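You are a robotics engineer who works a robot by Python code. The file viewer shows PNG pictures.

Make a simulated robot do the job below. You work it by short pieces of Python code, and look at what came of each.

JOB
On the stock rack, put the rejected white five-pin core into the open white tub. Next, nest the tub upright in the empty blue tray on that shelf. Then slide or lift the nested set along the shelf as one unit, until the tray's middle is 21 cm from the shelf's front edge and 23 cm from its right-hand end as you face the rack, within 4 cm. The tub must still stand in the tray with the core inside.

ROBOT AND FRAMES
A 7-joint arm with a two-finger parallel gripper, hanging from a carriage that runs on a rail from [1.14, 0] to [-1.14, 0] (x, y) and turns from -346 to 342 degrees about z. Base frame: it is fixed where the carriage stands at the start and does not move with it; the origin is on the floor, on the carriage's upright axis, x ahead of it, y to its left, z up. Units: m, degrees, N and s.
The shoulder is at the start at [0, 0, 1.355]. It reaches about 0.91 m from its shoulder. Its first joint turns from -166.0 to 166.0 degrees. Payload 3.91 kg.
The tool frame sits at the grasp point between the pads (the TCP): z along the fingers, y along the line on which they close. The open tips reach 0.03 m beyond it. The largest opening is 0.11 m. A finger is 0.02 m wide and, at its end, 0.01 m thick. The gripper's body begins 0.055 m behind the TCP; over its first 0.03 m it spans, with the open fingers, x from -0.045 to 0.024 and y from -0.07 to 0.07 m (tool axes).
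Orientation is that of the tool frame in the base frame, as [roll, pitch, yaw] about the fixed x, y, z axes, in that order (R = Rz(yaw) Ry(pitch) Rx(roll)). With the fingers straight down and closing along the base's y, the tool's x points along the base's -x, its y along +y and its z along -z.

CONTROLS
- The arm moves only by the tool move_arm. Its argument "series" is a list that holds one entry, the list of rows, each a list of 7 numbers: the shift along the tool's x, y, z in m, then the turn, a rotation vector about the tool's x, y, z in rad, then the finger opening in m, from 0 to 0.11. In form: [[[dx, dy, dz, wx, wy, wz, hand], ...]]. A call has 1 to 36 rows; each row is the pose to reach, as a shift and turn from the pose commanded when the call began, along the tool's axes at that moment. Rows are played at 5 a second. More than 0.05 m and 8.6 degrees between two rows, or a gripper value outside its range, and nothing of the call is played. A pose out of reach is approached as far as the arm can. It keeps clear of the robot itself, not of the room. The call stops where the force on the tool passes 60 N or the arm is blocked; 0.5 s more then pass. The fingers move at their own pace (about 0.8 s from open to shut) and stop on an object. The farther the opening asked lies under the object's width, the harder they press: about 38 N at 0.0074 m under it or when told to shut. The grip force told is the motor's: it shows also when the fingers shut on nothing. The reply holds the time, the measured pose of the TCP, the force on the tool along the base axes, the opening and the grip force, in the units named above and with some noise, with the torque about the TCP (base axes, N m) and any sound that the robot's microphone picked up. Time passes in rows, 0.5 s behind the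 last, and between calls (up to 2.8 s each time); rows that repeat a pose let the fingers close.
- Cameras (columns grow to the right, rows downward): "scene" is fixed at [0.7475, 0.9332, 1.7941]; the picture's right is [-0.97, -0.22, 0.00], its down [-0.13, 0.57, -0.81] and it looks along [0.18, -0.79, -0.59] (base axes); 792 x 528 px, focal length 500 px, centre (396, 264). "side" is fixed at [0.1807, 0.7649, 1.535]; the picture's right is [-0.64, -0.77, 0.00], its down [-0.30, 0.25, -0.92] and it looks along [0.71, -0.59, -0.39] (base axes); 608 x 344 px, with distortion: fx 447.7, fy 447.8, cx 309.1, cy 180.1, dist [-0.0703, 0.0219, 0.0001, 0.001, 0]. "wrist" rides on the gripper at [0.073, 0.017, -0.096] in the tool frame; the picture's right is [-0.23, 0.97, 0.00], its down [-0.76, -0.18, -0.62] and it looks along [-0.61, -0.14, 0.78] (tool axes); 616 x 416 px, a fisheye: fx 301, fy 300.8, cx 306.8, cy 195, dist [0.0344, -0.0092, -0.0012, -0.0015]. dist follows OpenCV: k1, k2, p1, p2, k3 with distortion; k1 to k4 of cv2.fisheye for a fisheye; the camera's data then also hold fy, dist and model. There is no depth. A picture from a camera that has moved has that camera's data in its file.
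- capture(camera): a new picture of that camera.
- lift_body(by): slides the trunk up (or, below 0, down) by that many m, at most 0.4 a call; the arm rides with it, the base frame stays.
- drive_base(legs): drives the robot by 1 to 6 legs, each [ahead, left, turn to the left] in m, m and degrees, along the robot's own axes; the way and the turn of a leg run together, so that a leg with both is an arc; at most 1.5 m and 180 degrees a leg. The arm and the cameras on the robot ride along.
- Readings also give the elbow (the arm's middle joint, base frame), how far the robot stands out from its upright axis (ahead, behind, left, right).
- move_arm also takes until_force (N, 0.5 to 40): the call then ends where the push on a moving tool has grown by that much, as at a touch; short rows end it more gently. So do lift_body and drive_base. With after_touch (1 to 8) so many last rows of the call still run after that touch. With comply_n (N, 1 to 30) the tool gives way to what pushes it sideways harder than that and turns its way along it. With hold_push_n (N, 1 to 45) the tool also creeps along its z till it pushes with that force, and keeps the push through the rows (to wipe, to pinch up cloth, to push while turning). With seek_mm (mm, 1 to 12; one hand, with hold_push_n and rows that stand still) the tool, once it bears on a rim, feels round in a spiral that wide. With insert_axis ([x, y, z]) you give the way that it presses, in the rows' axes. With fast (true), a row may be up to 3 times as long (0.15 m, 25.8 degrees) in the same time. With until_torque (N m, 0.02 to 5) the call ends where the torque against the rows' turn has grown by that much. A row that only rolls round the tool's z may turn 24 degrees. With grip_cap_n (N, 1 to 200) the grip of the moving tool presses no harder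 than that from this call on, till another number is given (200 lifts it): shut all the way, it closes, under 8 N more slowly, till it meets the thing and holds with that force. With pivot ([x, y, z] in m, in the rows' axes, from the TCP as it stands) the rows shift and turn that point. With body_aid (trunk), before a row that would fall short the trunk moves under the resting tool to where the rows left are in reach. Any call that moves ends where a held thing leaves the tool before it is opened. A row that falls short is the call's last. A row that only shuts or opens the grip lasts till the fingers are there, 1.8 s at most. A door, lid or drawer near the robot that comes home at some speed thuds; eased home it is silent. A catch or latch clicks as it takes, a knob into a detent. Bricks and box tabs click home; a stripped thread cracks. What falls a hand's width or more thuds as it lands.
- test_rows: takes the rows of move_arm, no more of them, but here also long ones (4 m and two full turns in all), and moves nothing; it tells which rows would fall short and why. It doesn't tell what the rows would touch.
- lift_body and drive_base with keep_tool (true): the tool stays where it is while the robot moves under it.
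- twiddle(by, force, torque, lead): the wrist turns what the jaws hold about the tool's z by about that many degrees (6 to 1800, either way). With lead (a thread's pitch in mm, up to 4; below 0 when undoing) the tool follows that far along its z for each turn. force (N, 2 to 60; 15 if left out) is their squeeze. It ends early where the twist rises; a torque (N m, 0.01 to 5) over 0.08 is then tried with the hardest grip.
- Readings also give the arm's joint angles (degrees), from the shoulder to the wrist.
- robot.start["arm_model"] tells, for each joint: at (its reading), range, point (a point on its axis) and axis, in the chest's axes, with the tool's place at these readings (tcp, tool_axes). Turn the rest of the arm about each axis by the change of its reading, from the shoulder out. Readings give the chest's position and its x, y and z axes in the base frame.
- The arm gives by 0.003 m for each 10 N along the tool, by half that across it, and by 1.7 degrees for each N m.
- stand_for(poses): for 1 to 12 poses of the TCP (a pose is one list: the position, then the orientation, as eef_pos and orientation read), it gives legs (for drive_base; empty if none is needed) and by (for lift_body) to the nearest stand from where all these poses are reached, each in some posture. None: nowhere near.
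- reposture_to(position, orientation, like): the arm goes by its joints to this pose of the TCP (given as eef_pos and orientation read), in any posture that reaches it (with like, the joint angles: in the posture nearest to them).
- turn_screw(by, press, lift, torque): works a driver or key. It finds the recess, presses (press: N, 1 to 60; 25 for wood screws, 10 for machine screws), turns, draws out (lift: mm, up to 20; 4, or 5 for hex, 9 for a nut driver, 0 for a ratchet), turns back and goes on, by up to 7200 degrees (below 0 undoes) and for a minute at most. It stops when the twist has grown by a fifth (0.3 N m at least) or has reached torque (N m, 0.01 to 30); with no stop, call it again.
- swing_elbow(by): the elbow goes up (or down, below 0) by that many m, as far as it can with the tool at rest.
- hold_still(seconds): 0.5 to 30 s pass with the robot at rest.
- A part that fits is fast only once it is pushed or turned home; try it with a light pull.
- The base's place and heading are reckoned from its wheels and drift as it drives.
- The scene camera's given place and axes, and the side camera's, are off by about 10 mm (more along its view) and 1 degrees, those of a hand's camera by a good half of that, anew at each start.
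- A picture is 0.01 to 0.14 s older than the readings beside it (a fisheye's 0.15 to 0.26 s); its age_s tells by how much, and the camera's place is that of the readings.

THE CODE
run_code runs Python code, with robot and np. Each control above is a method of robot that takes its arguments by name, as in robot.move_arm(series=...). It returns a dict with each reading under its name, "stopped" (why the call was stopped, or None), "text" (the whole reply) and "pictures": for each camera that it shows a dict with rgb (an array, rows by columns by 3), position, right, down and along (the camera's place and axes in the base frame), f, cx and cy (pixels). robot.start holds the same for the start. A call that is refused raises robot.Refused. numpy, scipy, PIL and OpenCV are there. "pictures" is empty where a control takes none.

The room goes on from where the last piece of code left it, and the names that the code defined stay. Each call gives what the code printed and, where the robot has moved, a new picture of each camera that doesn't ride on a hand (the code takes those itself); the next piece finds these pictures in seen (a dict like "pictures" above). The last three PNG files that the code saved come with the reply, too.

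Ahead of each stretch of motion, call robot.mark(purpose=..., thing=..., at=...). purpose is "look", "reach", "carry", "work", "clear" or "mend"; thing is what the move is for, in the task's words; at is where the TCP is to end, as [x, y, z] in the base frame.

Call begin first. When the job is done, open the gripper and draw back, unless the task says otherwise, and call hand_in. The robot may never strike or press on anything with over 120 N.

Request:
begin()

```text
The code runs in /workdir/runs/start0.
t: 0.0
eef_pos: [0.3617, 0.2797, 1.1768]
orientation: [180.0, 0.0, -180.0]
wrist_force: [-0.4, -0.2, 1.0]
torque: [-0.01, -0.02, -0.01]
grip_width: 0.11
grip_force: 0.1
joint angles: [-87.5, 69.5, 69.9, 110.9, -76.5, -115.2, -16.7]
elbow: [0.0492, 0.3327, 1.2443]
trunk travel left (down, up): [-0.278, 0.302]
robot x, y, heading: [-0.0024, -0.0016, -0.1]
stands out: [0.412, 0.094, 0.41, 0.094]
chest position: [-0.0012, -0.0004, 1.356]
chest axes: [[1.0, 0.0, 0.0], [0.0, 1.0, 0.0], [0.0, 0.0, 1.0]]
at 0 s; pictures: scene, side
```

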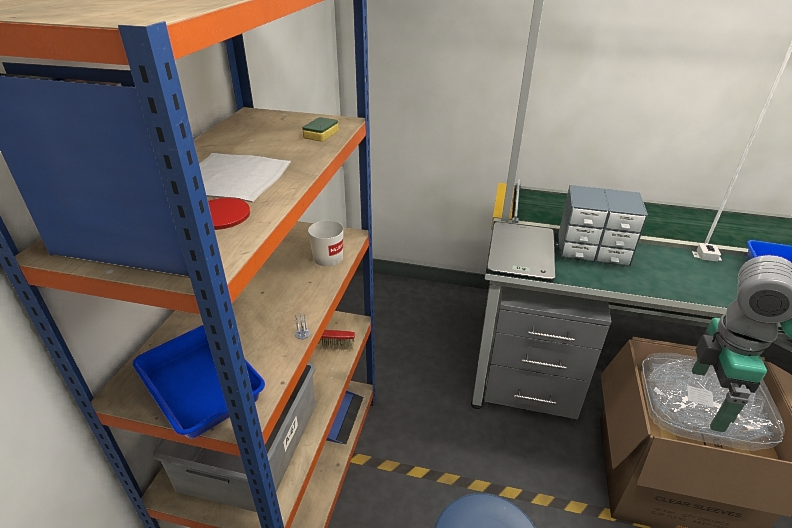

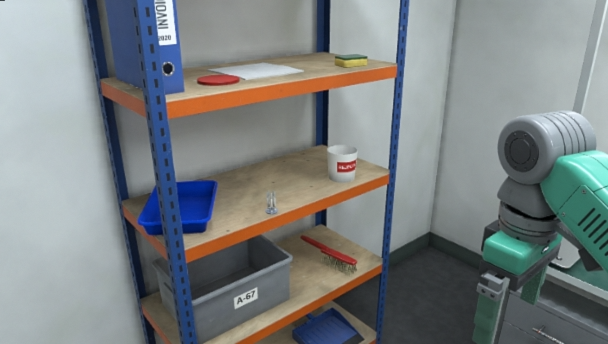

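```python
import numpy as np, cv2
from PIL import Image
s=robot.start
for k,v in s.items():
    if k!='pictures': print(k, v)
for c,p in s['pictures'].items():
    print(c,{k:(v if k!='rgb' else v.shape) for k,v in p.items()})
w=robot.capture(camera='wrist')
print(w['text'])
p=w['pictures']['wrist']; print({k:(v if k!='rgb' else v.shape) for k,v in p.items()})
Image.fromarray(p['rgb']).save('w0.png')
for c in ['scene','side']:
    im=Image.fromarray(s['pictures'][c]['rgb']); im.resize((im.width*2,im.height*2),Image.LANCZOS).save(c+'0.png')
```

```text
stopped None
text t: 0.0
eef_pos: [0.3617, 0.2797, 1.1768]
orientation: [180.0, 0.0, -180.0]
wrist_force: [-0.4, -0.2, 1.0]
torque: [-0.01, -0.02, -0.01]
grip_width: 0.11
grip_force: 0.1
joint angles: [-87.5, 69.5, 69.9, 110.9, -76.5, -115.2, -16.7]
elbow: [0.0492, 0.3327, 1.2443]
trunk travel left (down, up): [-0.278, 0.302]
robot x, y, heading: [-0.0024, -0.0016, -0.1]
stands out: [0.412, 0.094, 0.41, 0.094]
chest position: [-0.0012, -0.0004, 1.356]
chest axes: [[1.0, 0.0, 0.0], [0.0, 1.0, 0.0], [0.0, 0.0, 1.0]]
t 0.0
eef_pos [0.3617, 0.2797, 1.1768]
orientation [180.0, 0.0, -180.0]
wrist_force [-0.4, -0.2, 1.0]
torque [-0.01, -0.02, -0.01]
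grip_width 0.11
grip_force 0.1
joint angles [-87.5, 69.5, 69.9, 110.9, -76.5, -115.2, -16.7]
elbow [0.0492, 0.3327, 1.2443]
trunk travel left (down, up) [-0.278, 0.302]
robot x, y, heading [-0.0024, -0.0016, -0.1]
stands out [0.412, 0.094, 0.41, 0.094]
chest position [-0.0012, -0.0004, 1.356]
chest axes [[1.0, 0.0, 0.0], [0.0, 1.0, 0.0], [0.0, 0.0, 1.0]]
arm_model {'at': [-87.54, 69.54, 69.93, 110.92, -76.47, -115.17, -16.68], 'range': [[-164.0, 164.0], [-66.0, 124.0], [-147.0, 147.0], [2.0, 147.0], [-164.0, 164.0], [-115.0, 115.0], [-172.0, 172.0]], 'point': [[0.0, 0.0, 0.1028], [0.0, 0.0, 0.0], [0.0043, 0.0999, -0.0373], [0.0497, 0.3358, -0.1122], [0.1593, 0.3411, -0.0733], [0.3623, 0.2802, 0.0263], [0.3623, 0.2802, -0.0437]], 'axis': [[0.0, 0.0, -1.0], [0.9991, -0.0429, 0.0], [0.0402, 0.9361, -0.3495], [0.3288, -0.3427, -0.88], [0.867, -0.2598, 0.4252], [-0.287, -0.9579, -0.0001], [-0.0001, 0.0001, -1.0]], 'slides': [False, False, False, False, False, False, False], 'tcp': [0.3623, 0.2803, -0.1787], 'tool_axes': [[-1.0, 0.0, 0.0001], [0.0, 1.0, 0.0001], [-0.0001, 0.0001, -1.0]]}
scene {'position': array([0.7475, 0.9332, 1.7941]), 'right': array([-0.9746, -0.2241,  0.    ]), 'down': array([-0.1314,  0.5714, -0.8101]), 'along': array([ 0.1816, -0.7895, -0.5863]), 'f': 499.5, 'cx': 396.0, 'cy': 264.0, 'age_s': 0.033, 'rgb': (528, 792, 3)}
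wrist {'position': array([0.2886, 0.2976, 1.2723]), 'right': array([ 2.264e-01,  9.740e-01, -9.000e-04]), 'down': array([ 0.7613, -0.1763,  0.6238]), 'along': array([ 0.6076, -0.1419, -0.7815]), 'f': 301.0, 'cx': 306.8, 'cy': 195.0, 'fy': 300.8, 'dist': array([ 0.0344, -0.0092, -0.0012, -0.0015]), 'model': 'fisheye', 'age_s': 0.232, 'rgb': (416, 616, 3)}
side {'position': array([0.1807, 0.7649, 1.535 ]), 'right': array([-0.642 , -0.7667,  0.    ]), 'down': array([-0.2979,  0.2494, -0.9215]), 'along': array([ 0.7065, -0.5915, -0.3885]), 'f': 447.7, 'cx': 309.1, 'cy': 180.1, 'fy': 447.8, 'dist': array([-0.0703,  0.0219,  0.0001,  0.001 ,  0.    ]), 'model': 'radial', 'age_s': 0.034, 'rgb': (344, 608, 3)}
taken
{'position': array([0.2886, 0.2976, 1.2723]), 'right': array([ 2.264e-01,  9.740e-01, -9.000e-04]), 'down': array([ 0.7613, -0.1763,  0.6238]), 'along': array([ 0.6076, -0.1419, -0.7815]), 'f': 301.0, 'cx': 306.8, 'cy': 195.0, 'fy': 300.8, 'dist': array([ 0.0344, -0.0092, -0.0012, -0.0015]), 'model': 'fisheye', 'age_s': 0.232, 'rgb': (416, 616, 3)}
at 0 s; pictures: w0.png, scene0.png, side0.png
```

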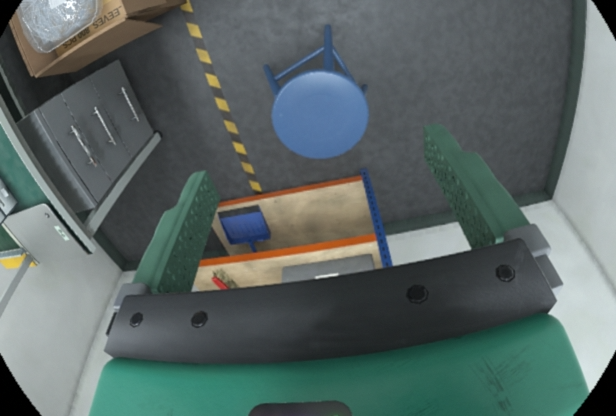

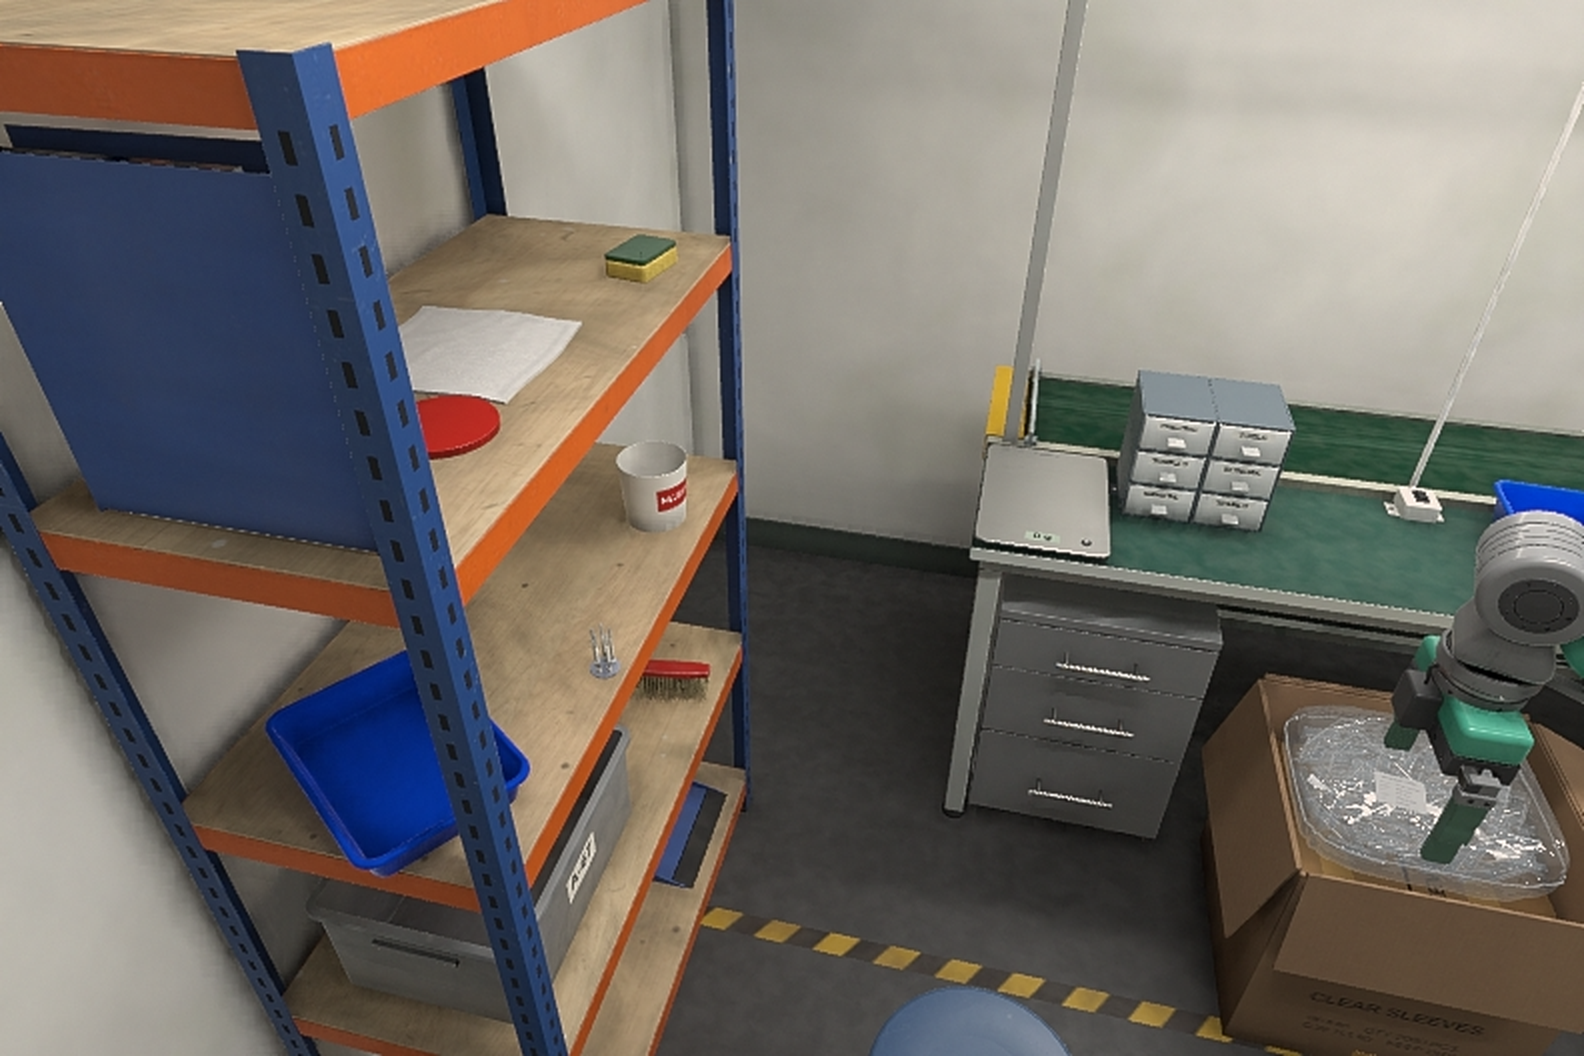

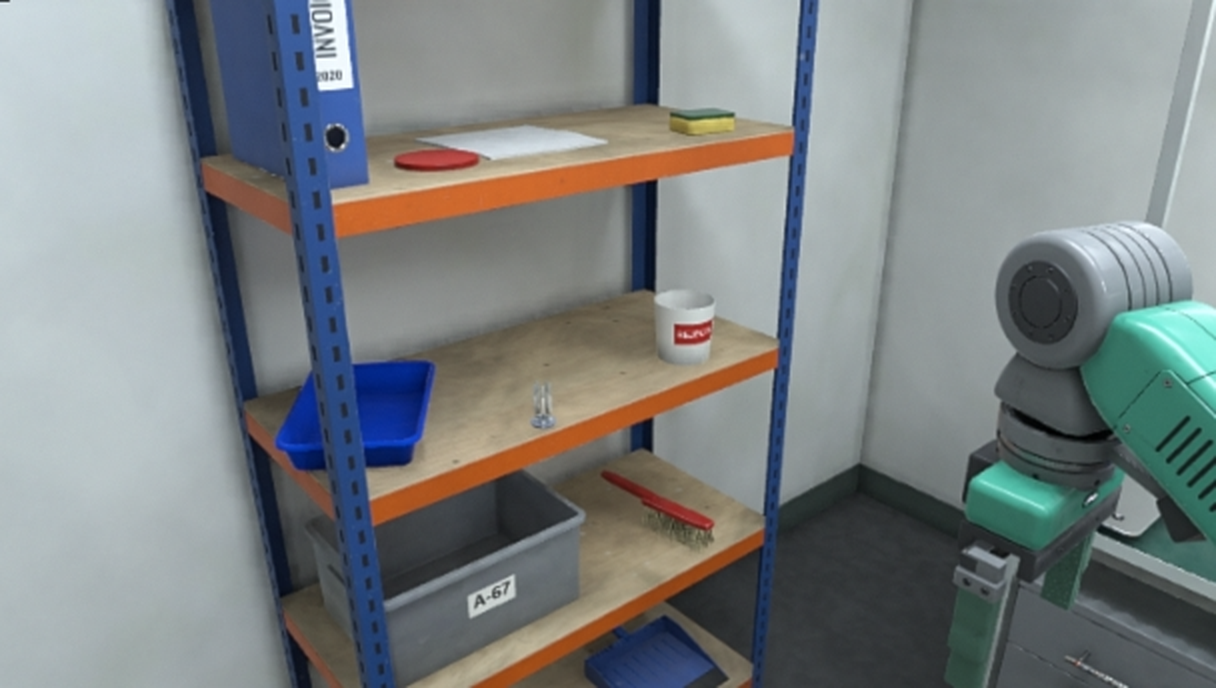

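```python
from scipy.spatial.transform import Rotation as Rot
def ray(p,u,v):
    fx=p['f']; fy=p.get('fy',fx)
    K=np.array([[fx,0,p['cx']],[0,fy,p['cy']],[0,0,1.]])
    pt=np.array([[[u,v]]],float)
    m=p.get('model')
    if m=='fisheye':
        xd=(u-p['cx'])/fx; yd=(v-p['cy'])/fy; rd=np.hypot(xd,yd); th=rd; k=p['dist']
        for _ in range(30):
            g=th*(1+k[0]*th**2+k[1]*th**4+k[2]*th**6+k[3]*th**8)-rd
            dg=1+3*k[0]*th**2+5*k[1]*th**4+7*k[2]*th**6+9*k[3]*th**8
            th-=g/dg
        sc=np.sin(th)/max(rd,1e-9)
        c=np.array([xd*sc,yd*sc,np.cos(th)])
    elif m=='radial':
        x,y=cv2.undistortPoints(pt,K,np.array(p['dist']))[0,0]; c=np.array([x,y,1])
    else: c=np.array([(u-p['cx'])/fx,(v-p['cy'])/fy,1])
    d=c[0]*np.array(p['right'])+c[1]*np.array(p['down'])+c[2]*np.array(p['along'])
    return np.array(p['position']),d/np.linalg.norm(d)
def proj(p,X):
    X=np.atleast_2d(X)-np.array(p['position'])
    c=np.stack([X@p['right'],X@p['down'],X@p['along']],1)
    fx=p['f']; fy=p.get('fy',fx); m=p.get('model')
    if m=='fisheye':
        r=np.hypot(c[:,0],c[:,1]); th=np.arctan2(r,c[:,2]); k=p['dist']
        rd=th*(1+k[0]*th**2+k[1]*th**4+k[2]*th**6+k[3]*th**8)
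        x=c[:,0]/np.maximum(r,1e-9)*rd; y=c[:,1]/np.maximum(r,1e-9)*rd
    else:
        x=c[:,0]/c[:,2]; y=c[:,1]/c[:,2]
        if m=='radial':
            k1,k2,p1,p2,k3=p['dist']; r2=x*x+y*y; g=1+k1*r2+k2*r2**2+k3*r2**3
            x,y=x*g+2*p1*x*y+p2*(r2+2*x*x), y*g+p1*(r2+2*y*y)+2*p2*x*y
    return np.stack([x*fx+p['cx'],y*fy+p['cy']],1)
def tri(*obs):
    A=np.zeros((3,3));b=np.zeros(3);rs=[]
    for p,u,v in obs:
        o,d=ray(p,u,v);M=np.eye(3)-np.outer(d,d);A+=M;b+=M@o;rs.append((o,M))
    X=np.linalg.solve(A,b)
    return X,[float(np.linalg.norm(M@(X-o))) for o,M in rs]
def onz(p,u,v,z):
    o,d=ray(p,u,v);return o+d*(z-o[2])/d[2]
def crop(p,box,name,sc=6,grid=10,marks=None):
    x0,y0,x1,y1=box
    im=cv2.resize(p['rgb'][y0:y1,x0:x1],None,fx=sc,fy=sc,interpolation=cv2.INTER_CUBIC).copy()
    if grid:
        for x in range((x0//grid+1)*grid,x1,grid):
            X=int((x-x0+.5)*sc); cv2.line(im,(X,0),(X,7),(255,255,0),1); cv2.putText(im,str(x),(X-12,19),0,0.38,(255,255,0),1)
        for y in range((y0//grid+1)*grid,y1,grid):
            Y=int((y-y0+.5)*sc); cv2.line(im,(0,Y),(7,Y),(255,255,0),1); cv2.putText(im,str(y),(9,Y+4),0,0.38,(255,255,0),1)
    if marks is not None:
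        for u,v in marks:
            cv2.circle(im,(int((u-x0+.5)*sc),int((v-y0+.5)*sc)),1,(255,0,255),-1)
    Image.fromarray(im).save(name)
S0=s['pictures']['scene'];D0=s['pictures']['side'];W0=p
def avg(cam,n=8):
    ps=[robot.capture(camera=cam)['pictures'][cam] for _ in range(n)]
    q=dict(ps[0]); q['rgb']=np.mean([x['rgb'].astype(float) for x in ps],0).round().astype(np.uint8); return q
S0=avg('scene');D0=avg('side')
crop(S0,(270,205,390,355),'a.png',7)
crop(D0,(245,130,405,230),'b.png',8)
crop(S0,(285,305,320,347),'c.png',20,5)
```

```text
at 0 s; pictures: a.png, b.png, c.png
```

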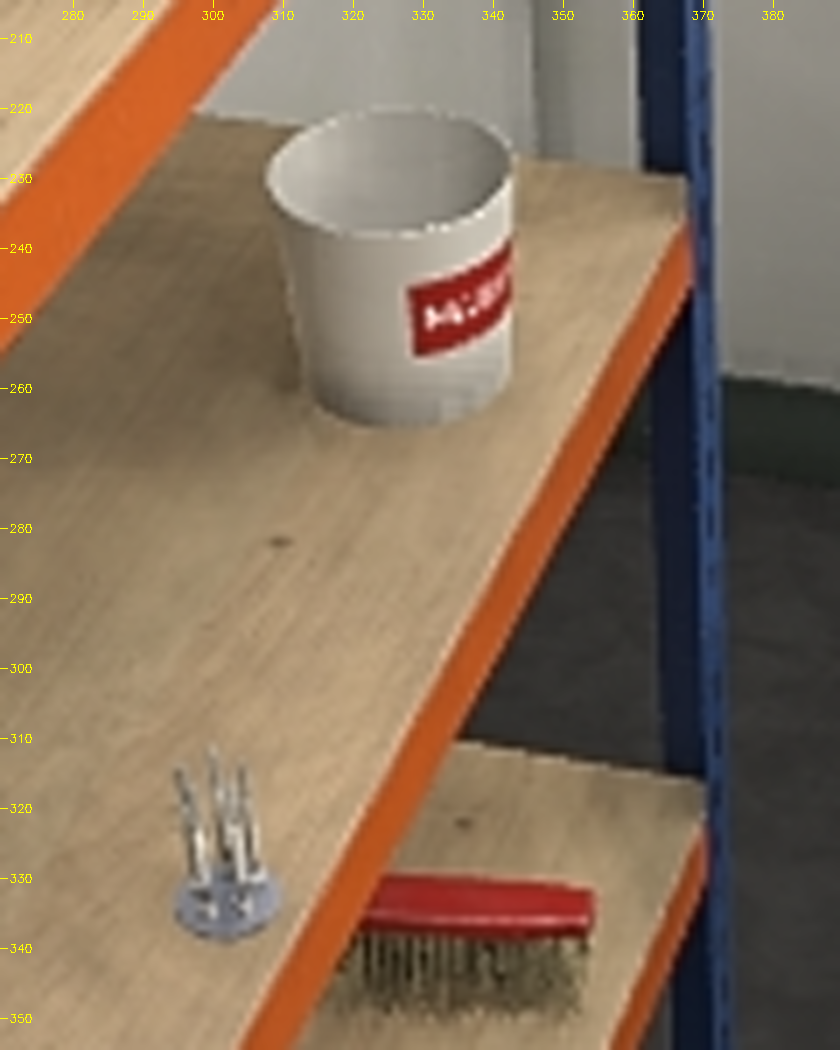

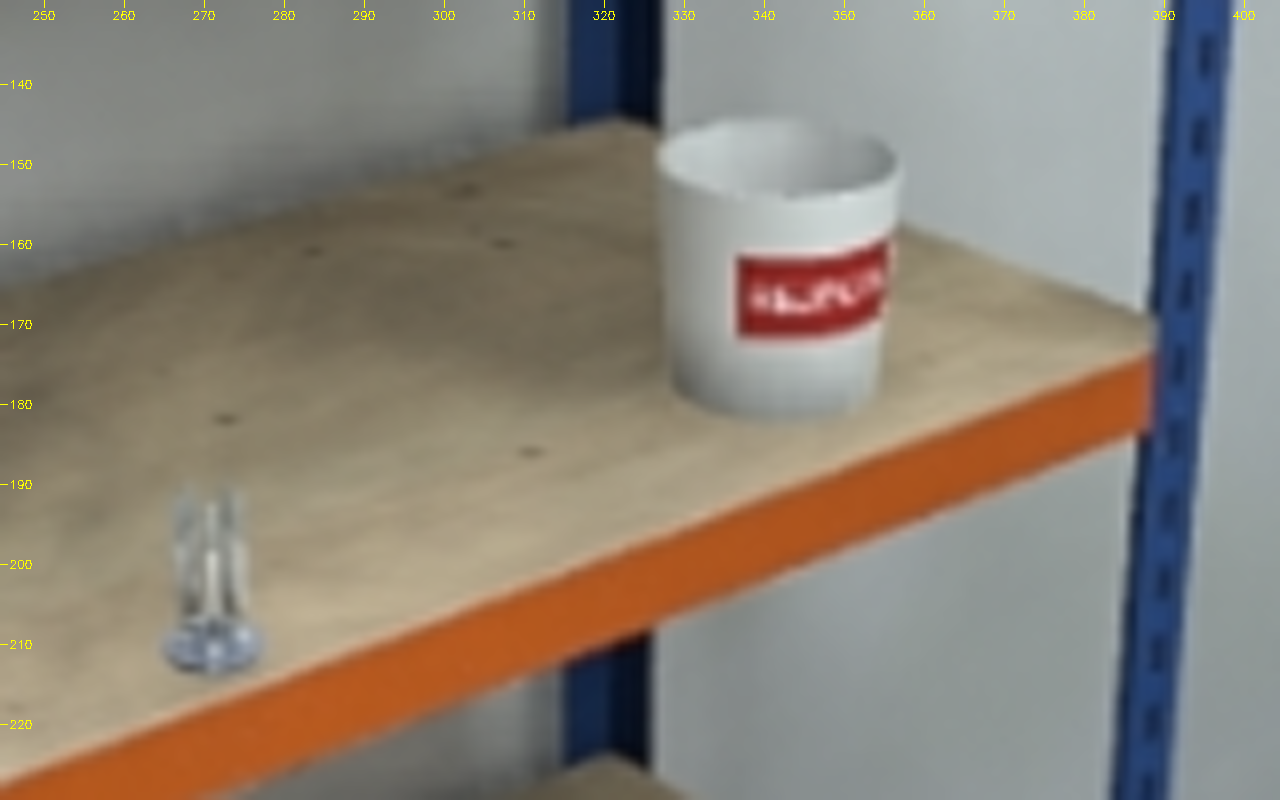

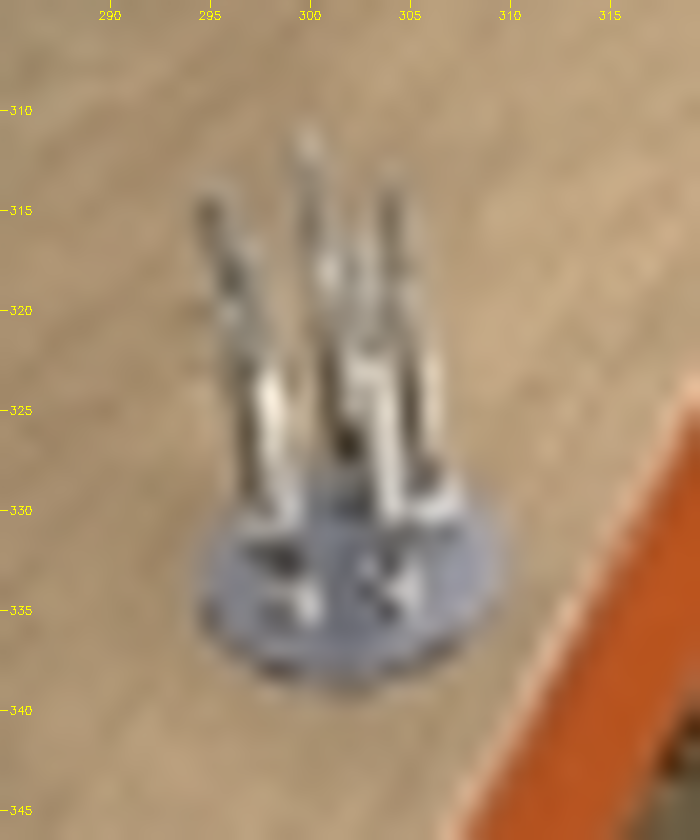

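```python
crop(S0,(80,300,290,470),'a.png',6)
crop(D0,(110,165,240,275),'b.png',9)
crop(D0,(90,40,410,130),'c.png',5)
for n,a,b in [('core base',(301.8,333.5),(271.2,210.3)),('knot',(309.5,282),(310.8,186)),('tub top',(325.2,229.2),(341.8,149.2)),('FR',(367.8,236),(388.6,173.3)),('sponge',(320.5,124.5),(351,56.5)),('label',(328.2,245.5),(336.6,161.7))]:
    print(n,tri((S0,*a),(D0,*b)))
```

```text
core base (array([1.18456588, 0.08260725, 0.9182759 ]), [0.010173198966456073, 0.010173198966455977])
knot (array([ 1.2404039 , -0.12012953,  0.92130292]), [0.011795246112050305, 0.011795246112050352])
tub top (array([ 1.22796152, -0.24744295,  1.02570705]), [0.013692439173701165, 0.013692439173700962])
FR (array([ 1.14318665, -0.40080445,  0.92096968]), [0.016202248754556288, 0.01620224875455646])
sponge (array([ 1.22207233, -0.27164412,  1.33439261]), [0.014042398143240504, 0.014042398143240261])
label (array([ 1.20690087, -0.20519565,  0.99728092]), [0.012365694944705654, 0.012365694944705496])
at 0 s; pictures: a.png, b.png, c.png
```

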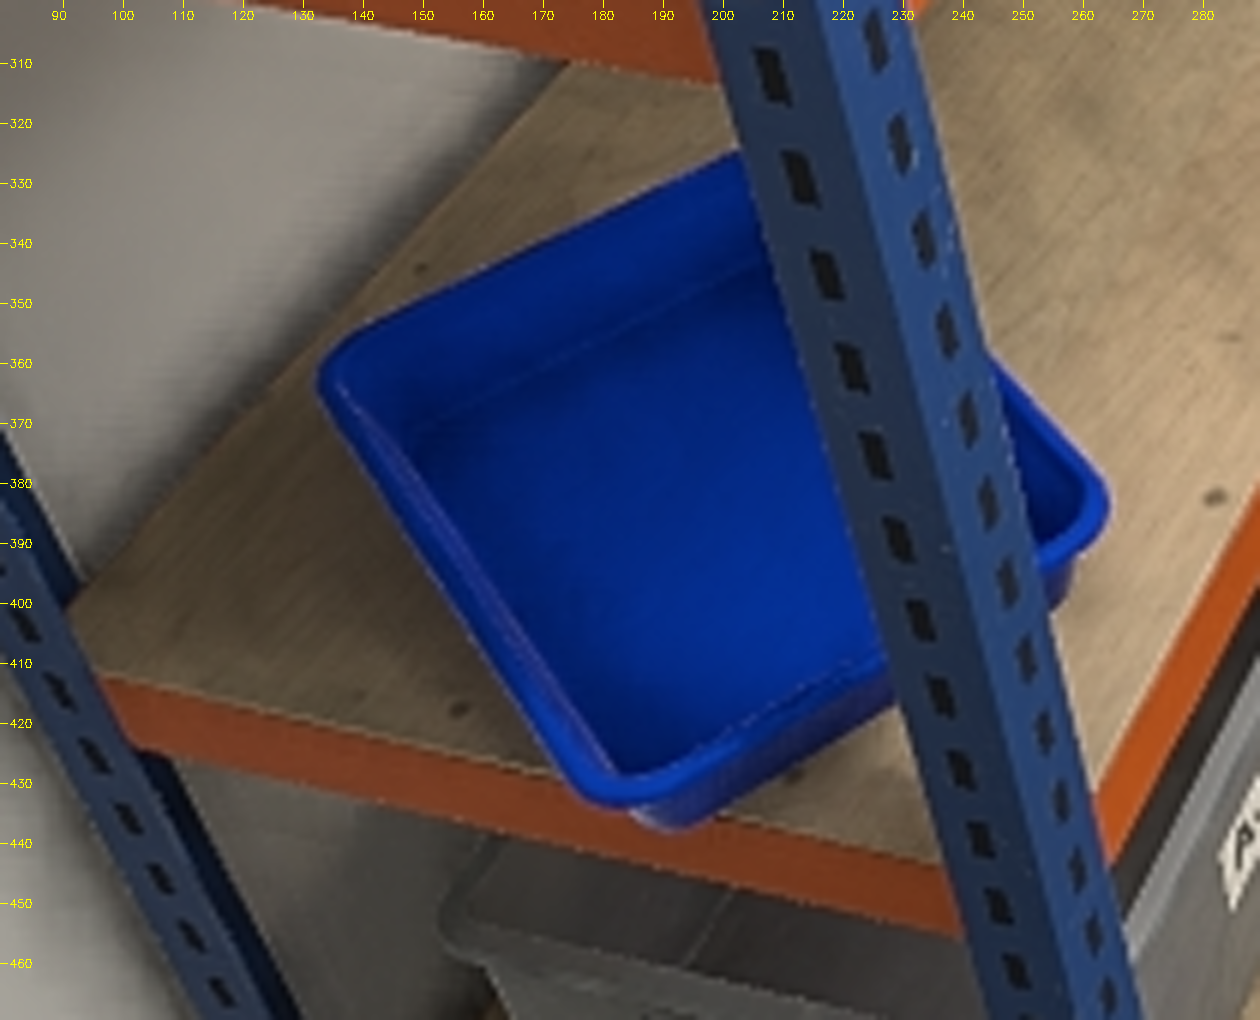

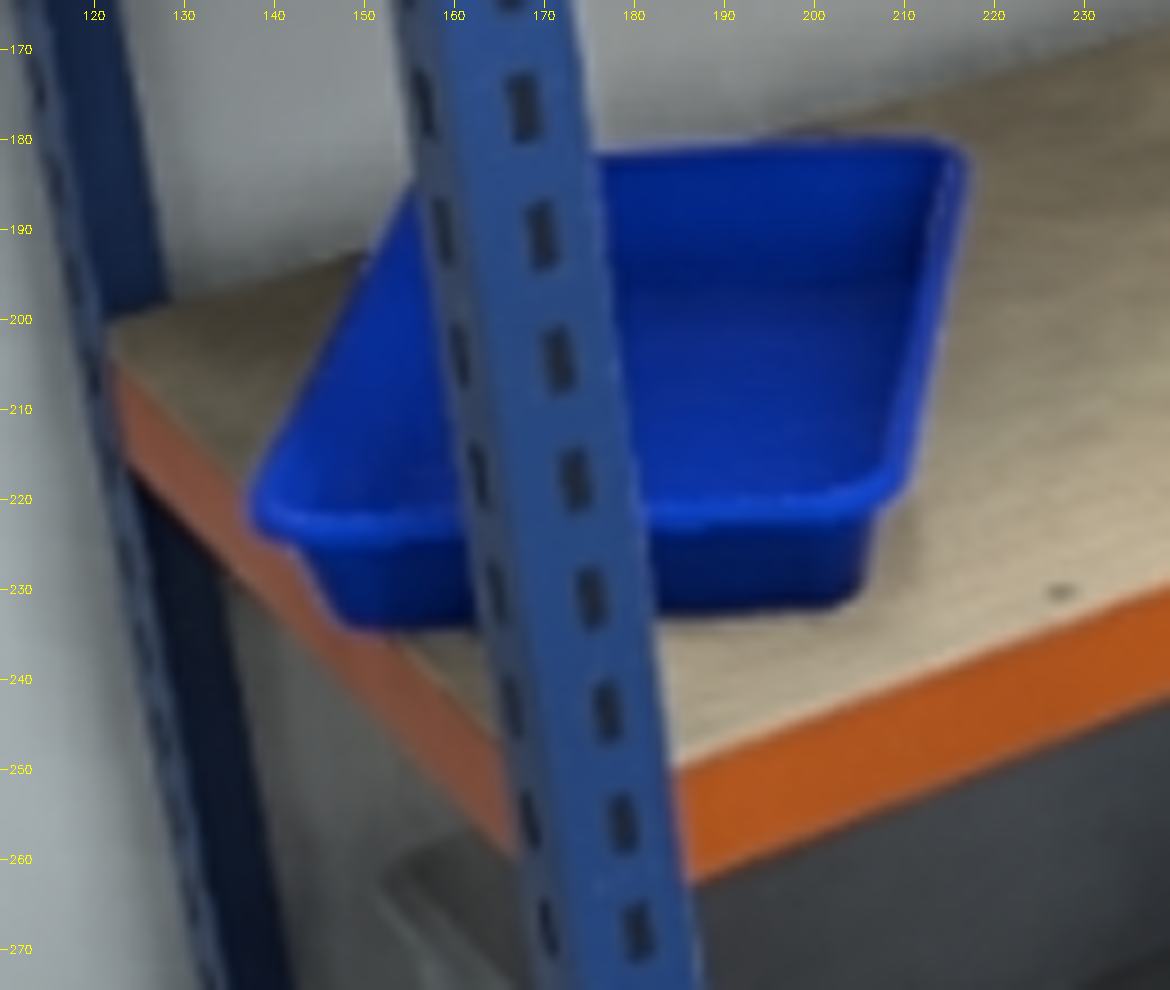

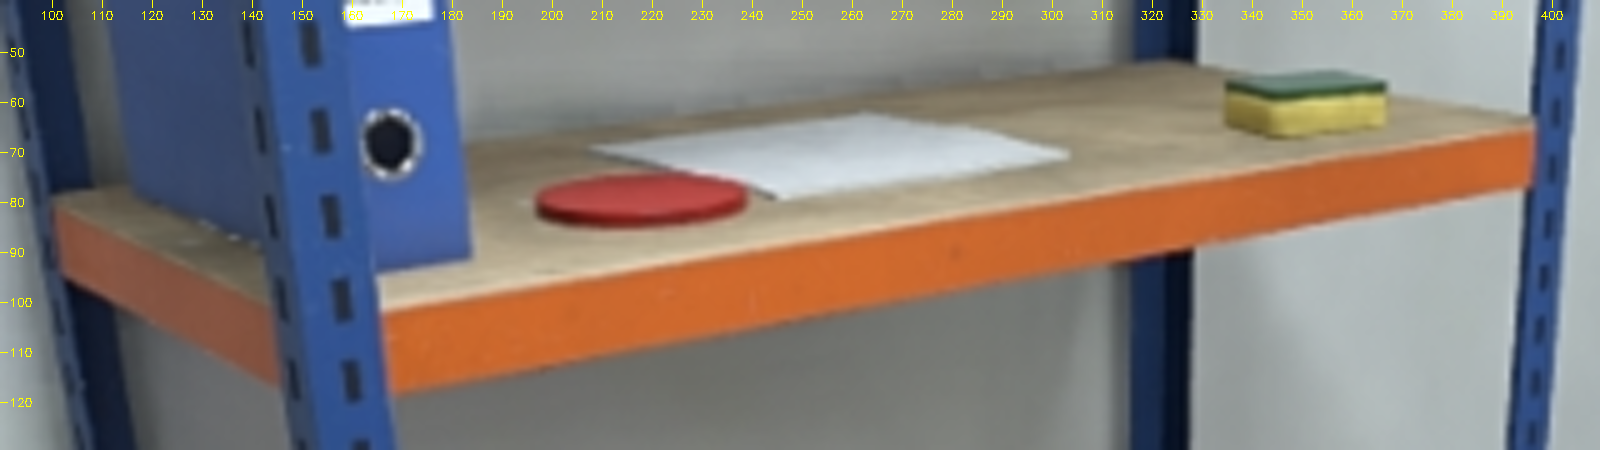

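```python
W0=avg('wrist')
crop(S0,(670,290,792,445),'a.png',7)
crop(D0,(460,190,580,344),'b.png',7)
crop(W0,(160,100,470,300),'c.png',5)
```

```text
at 0 s; pictures: a.png, b.png, c.png
```

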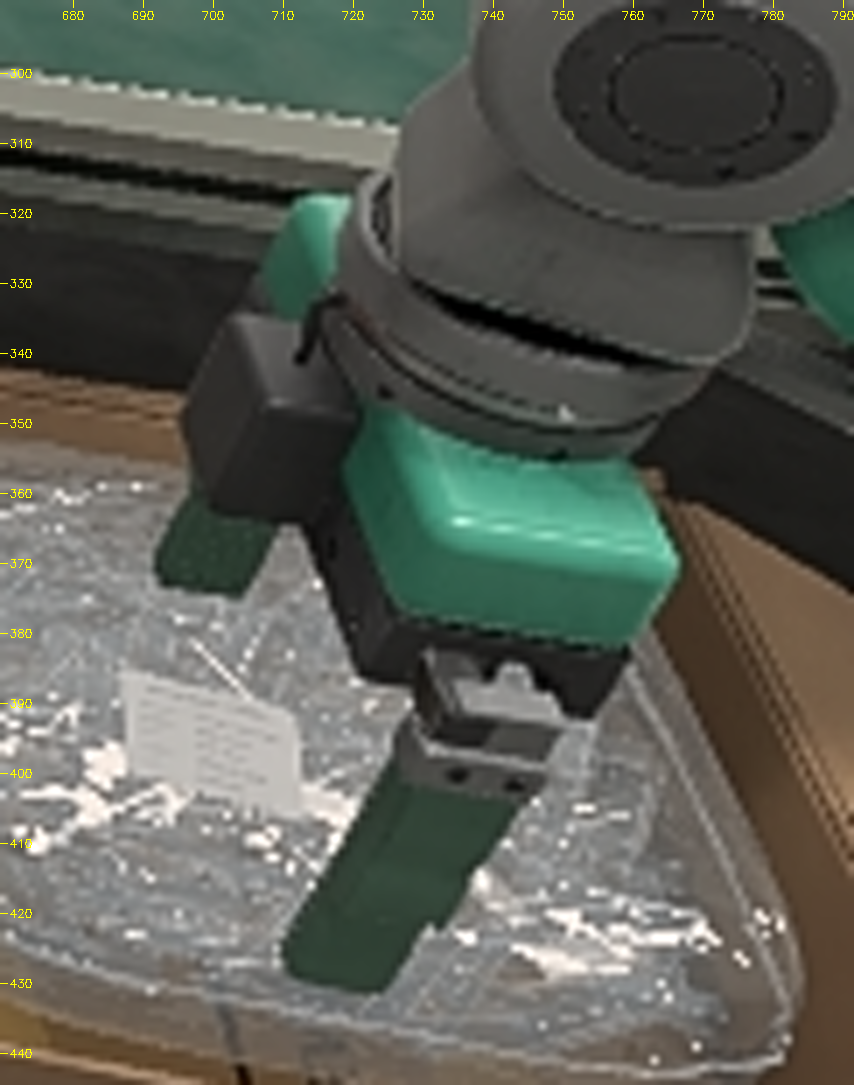

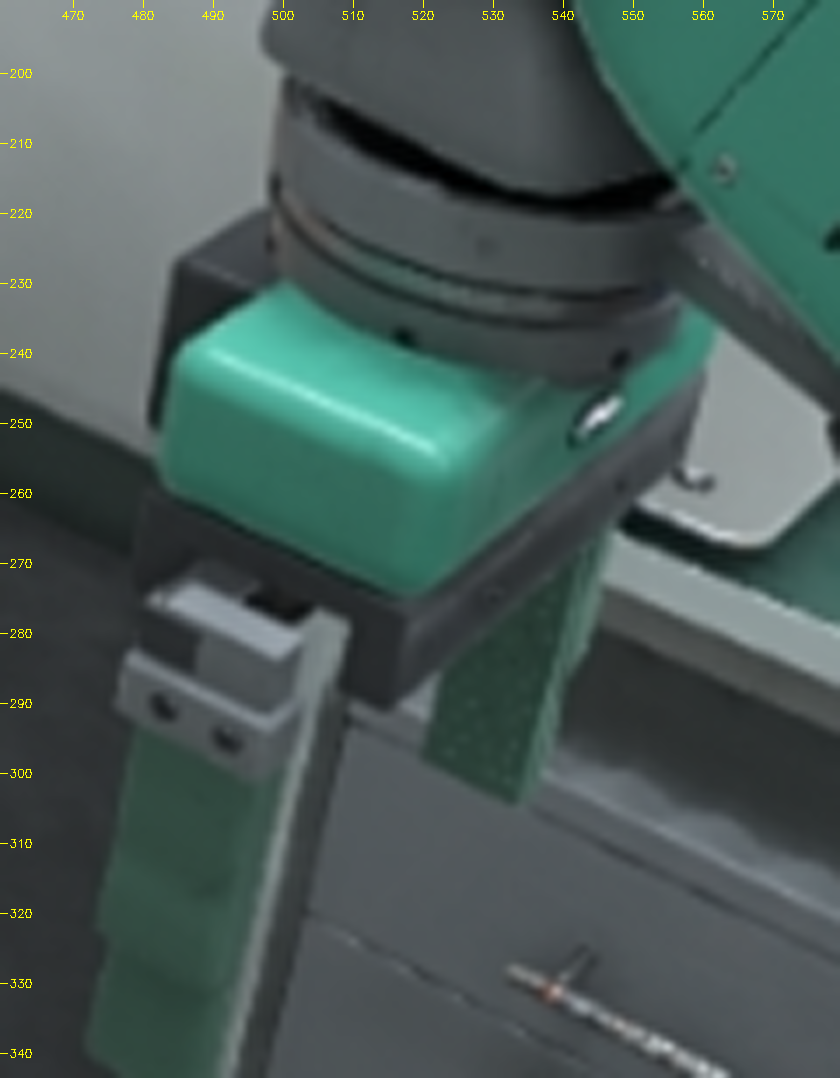

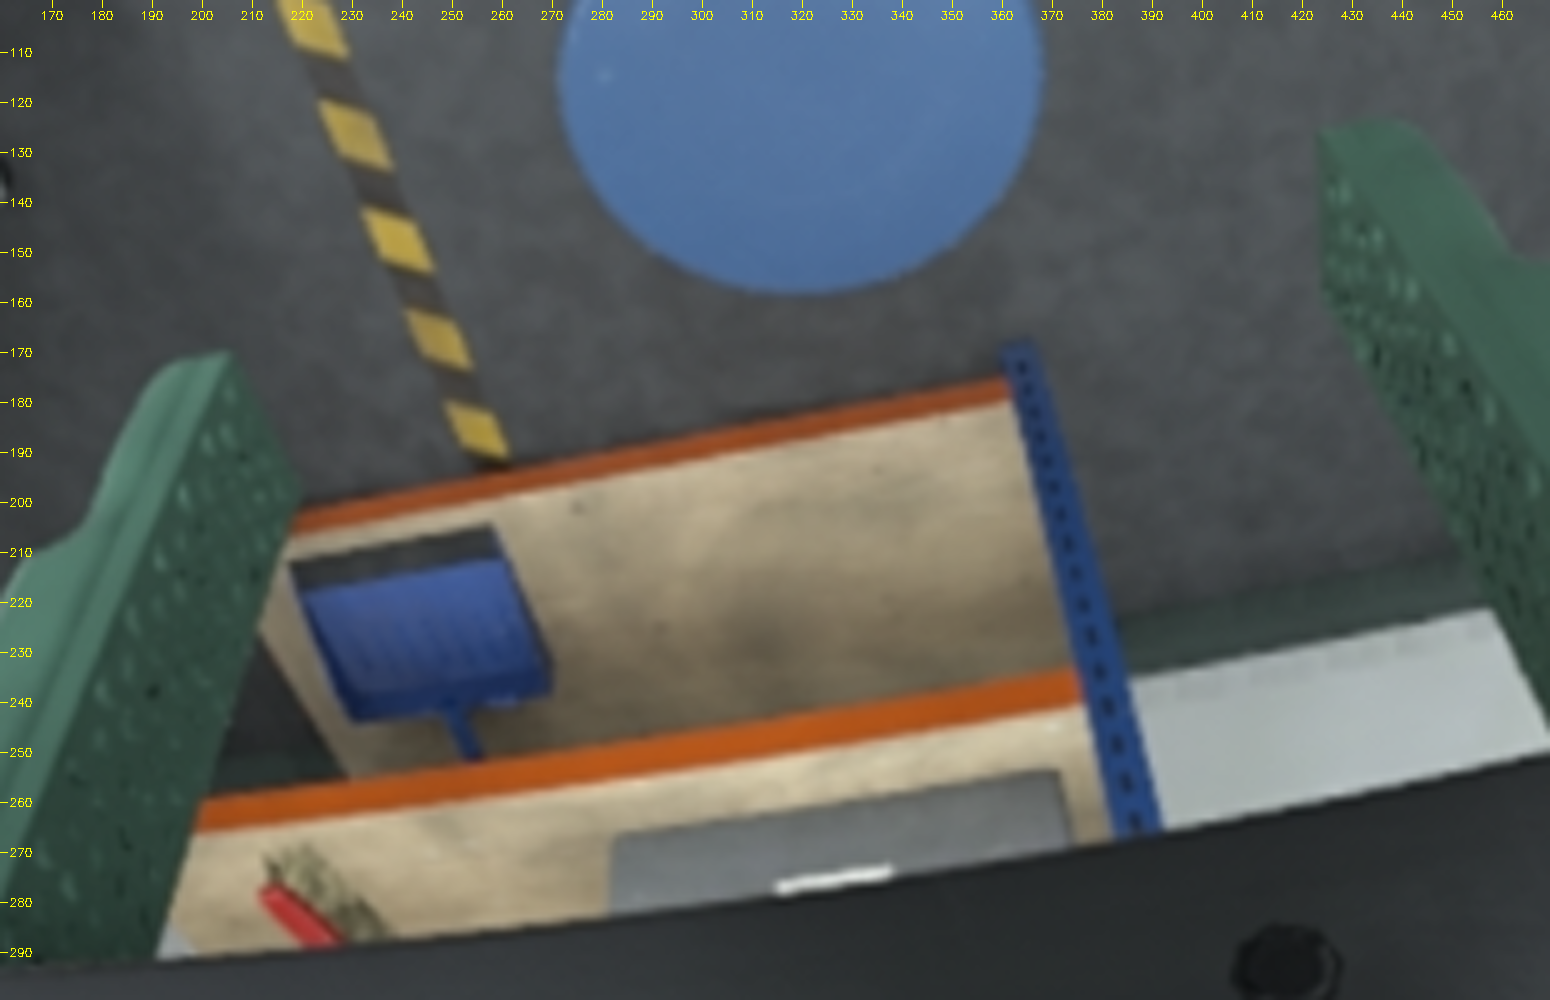

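```python
crop(S0,(250,340,560,528),'a.png',5)
crop(D0,(130,215,400,344),'b.png',6)
crop(S0,(0,95,380,325),'c.png',4)
```

```text
at 0 s; pictures: a.png, b.png, c.png
```

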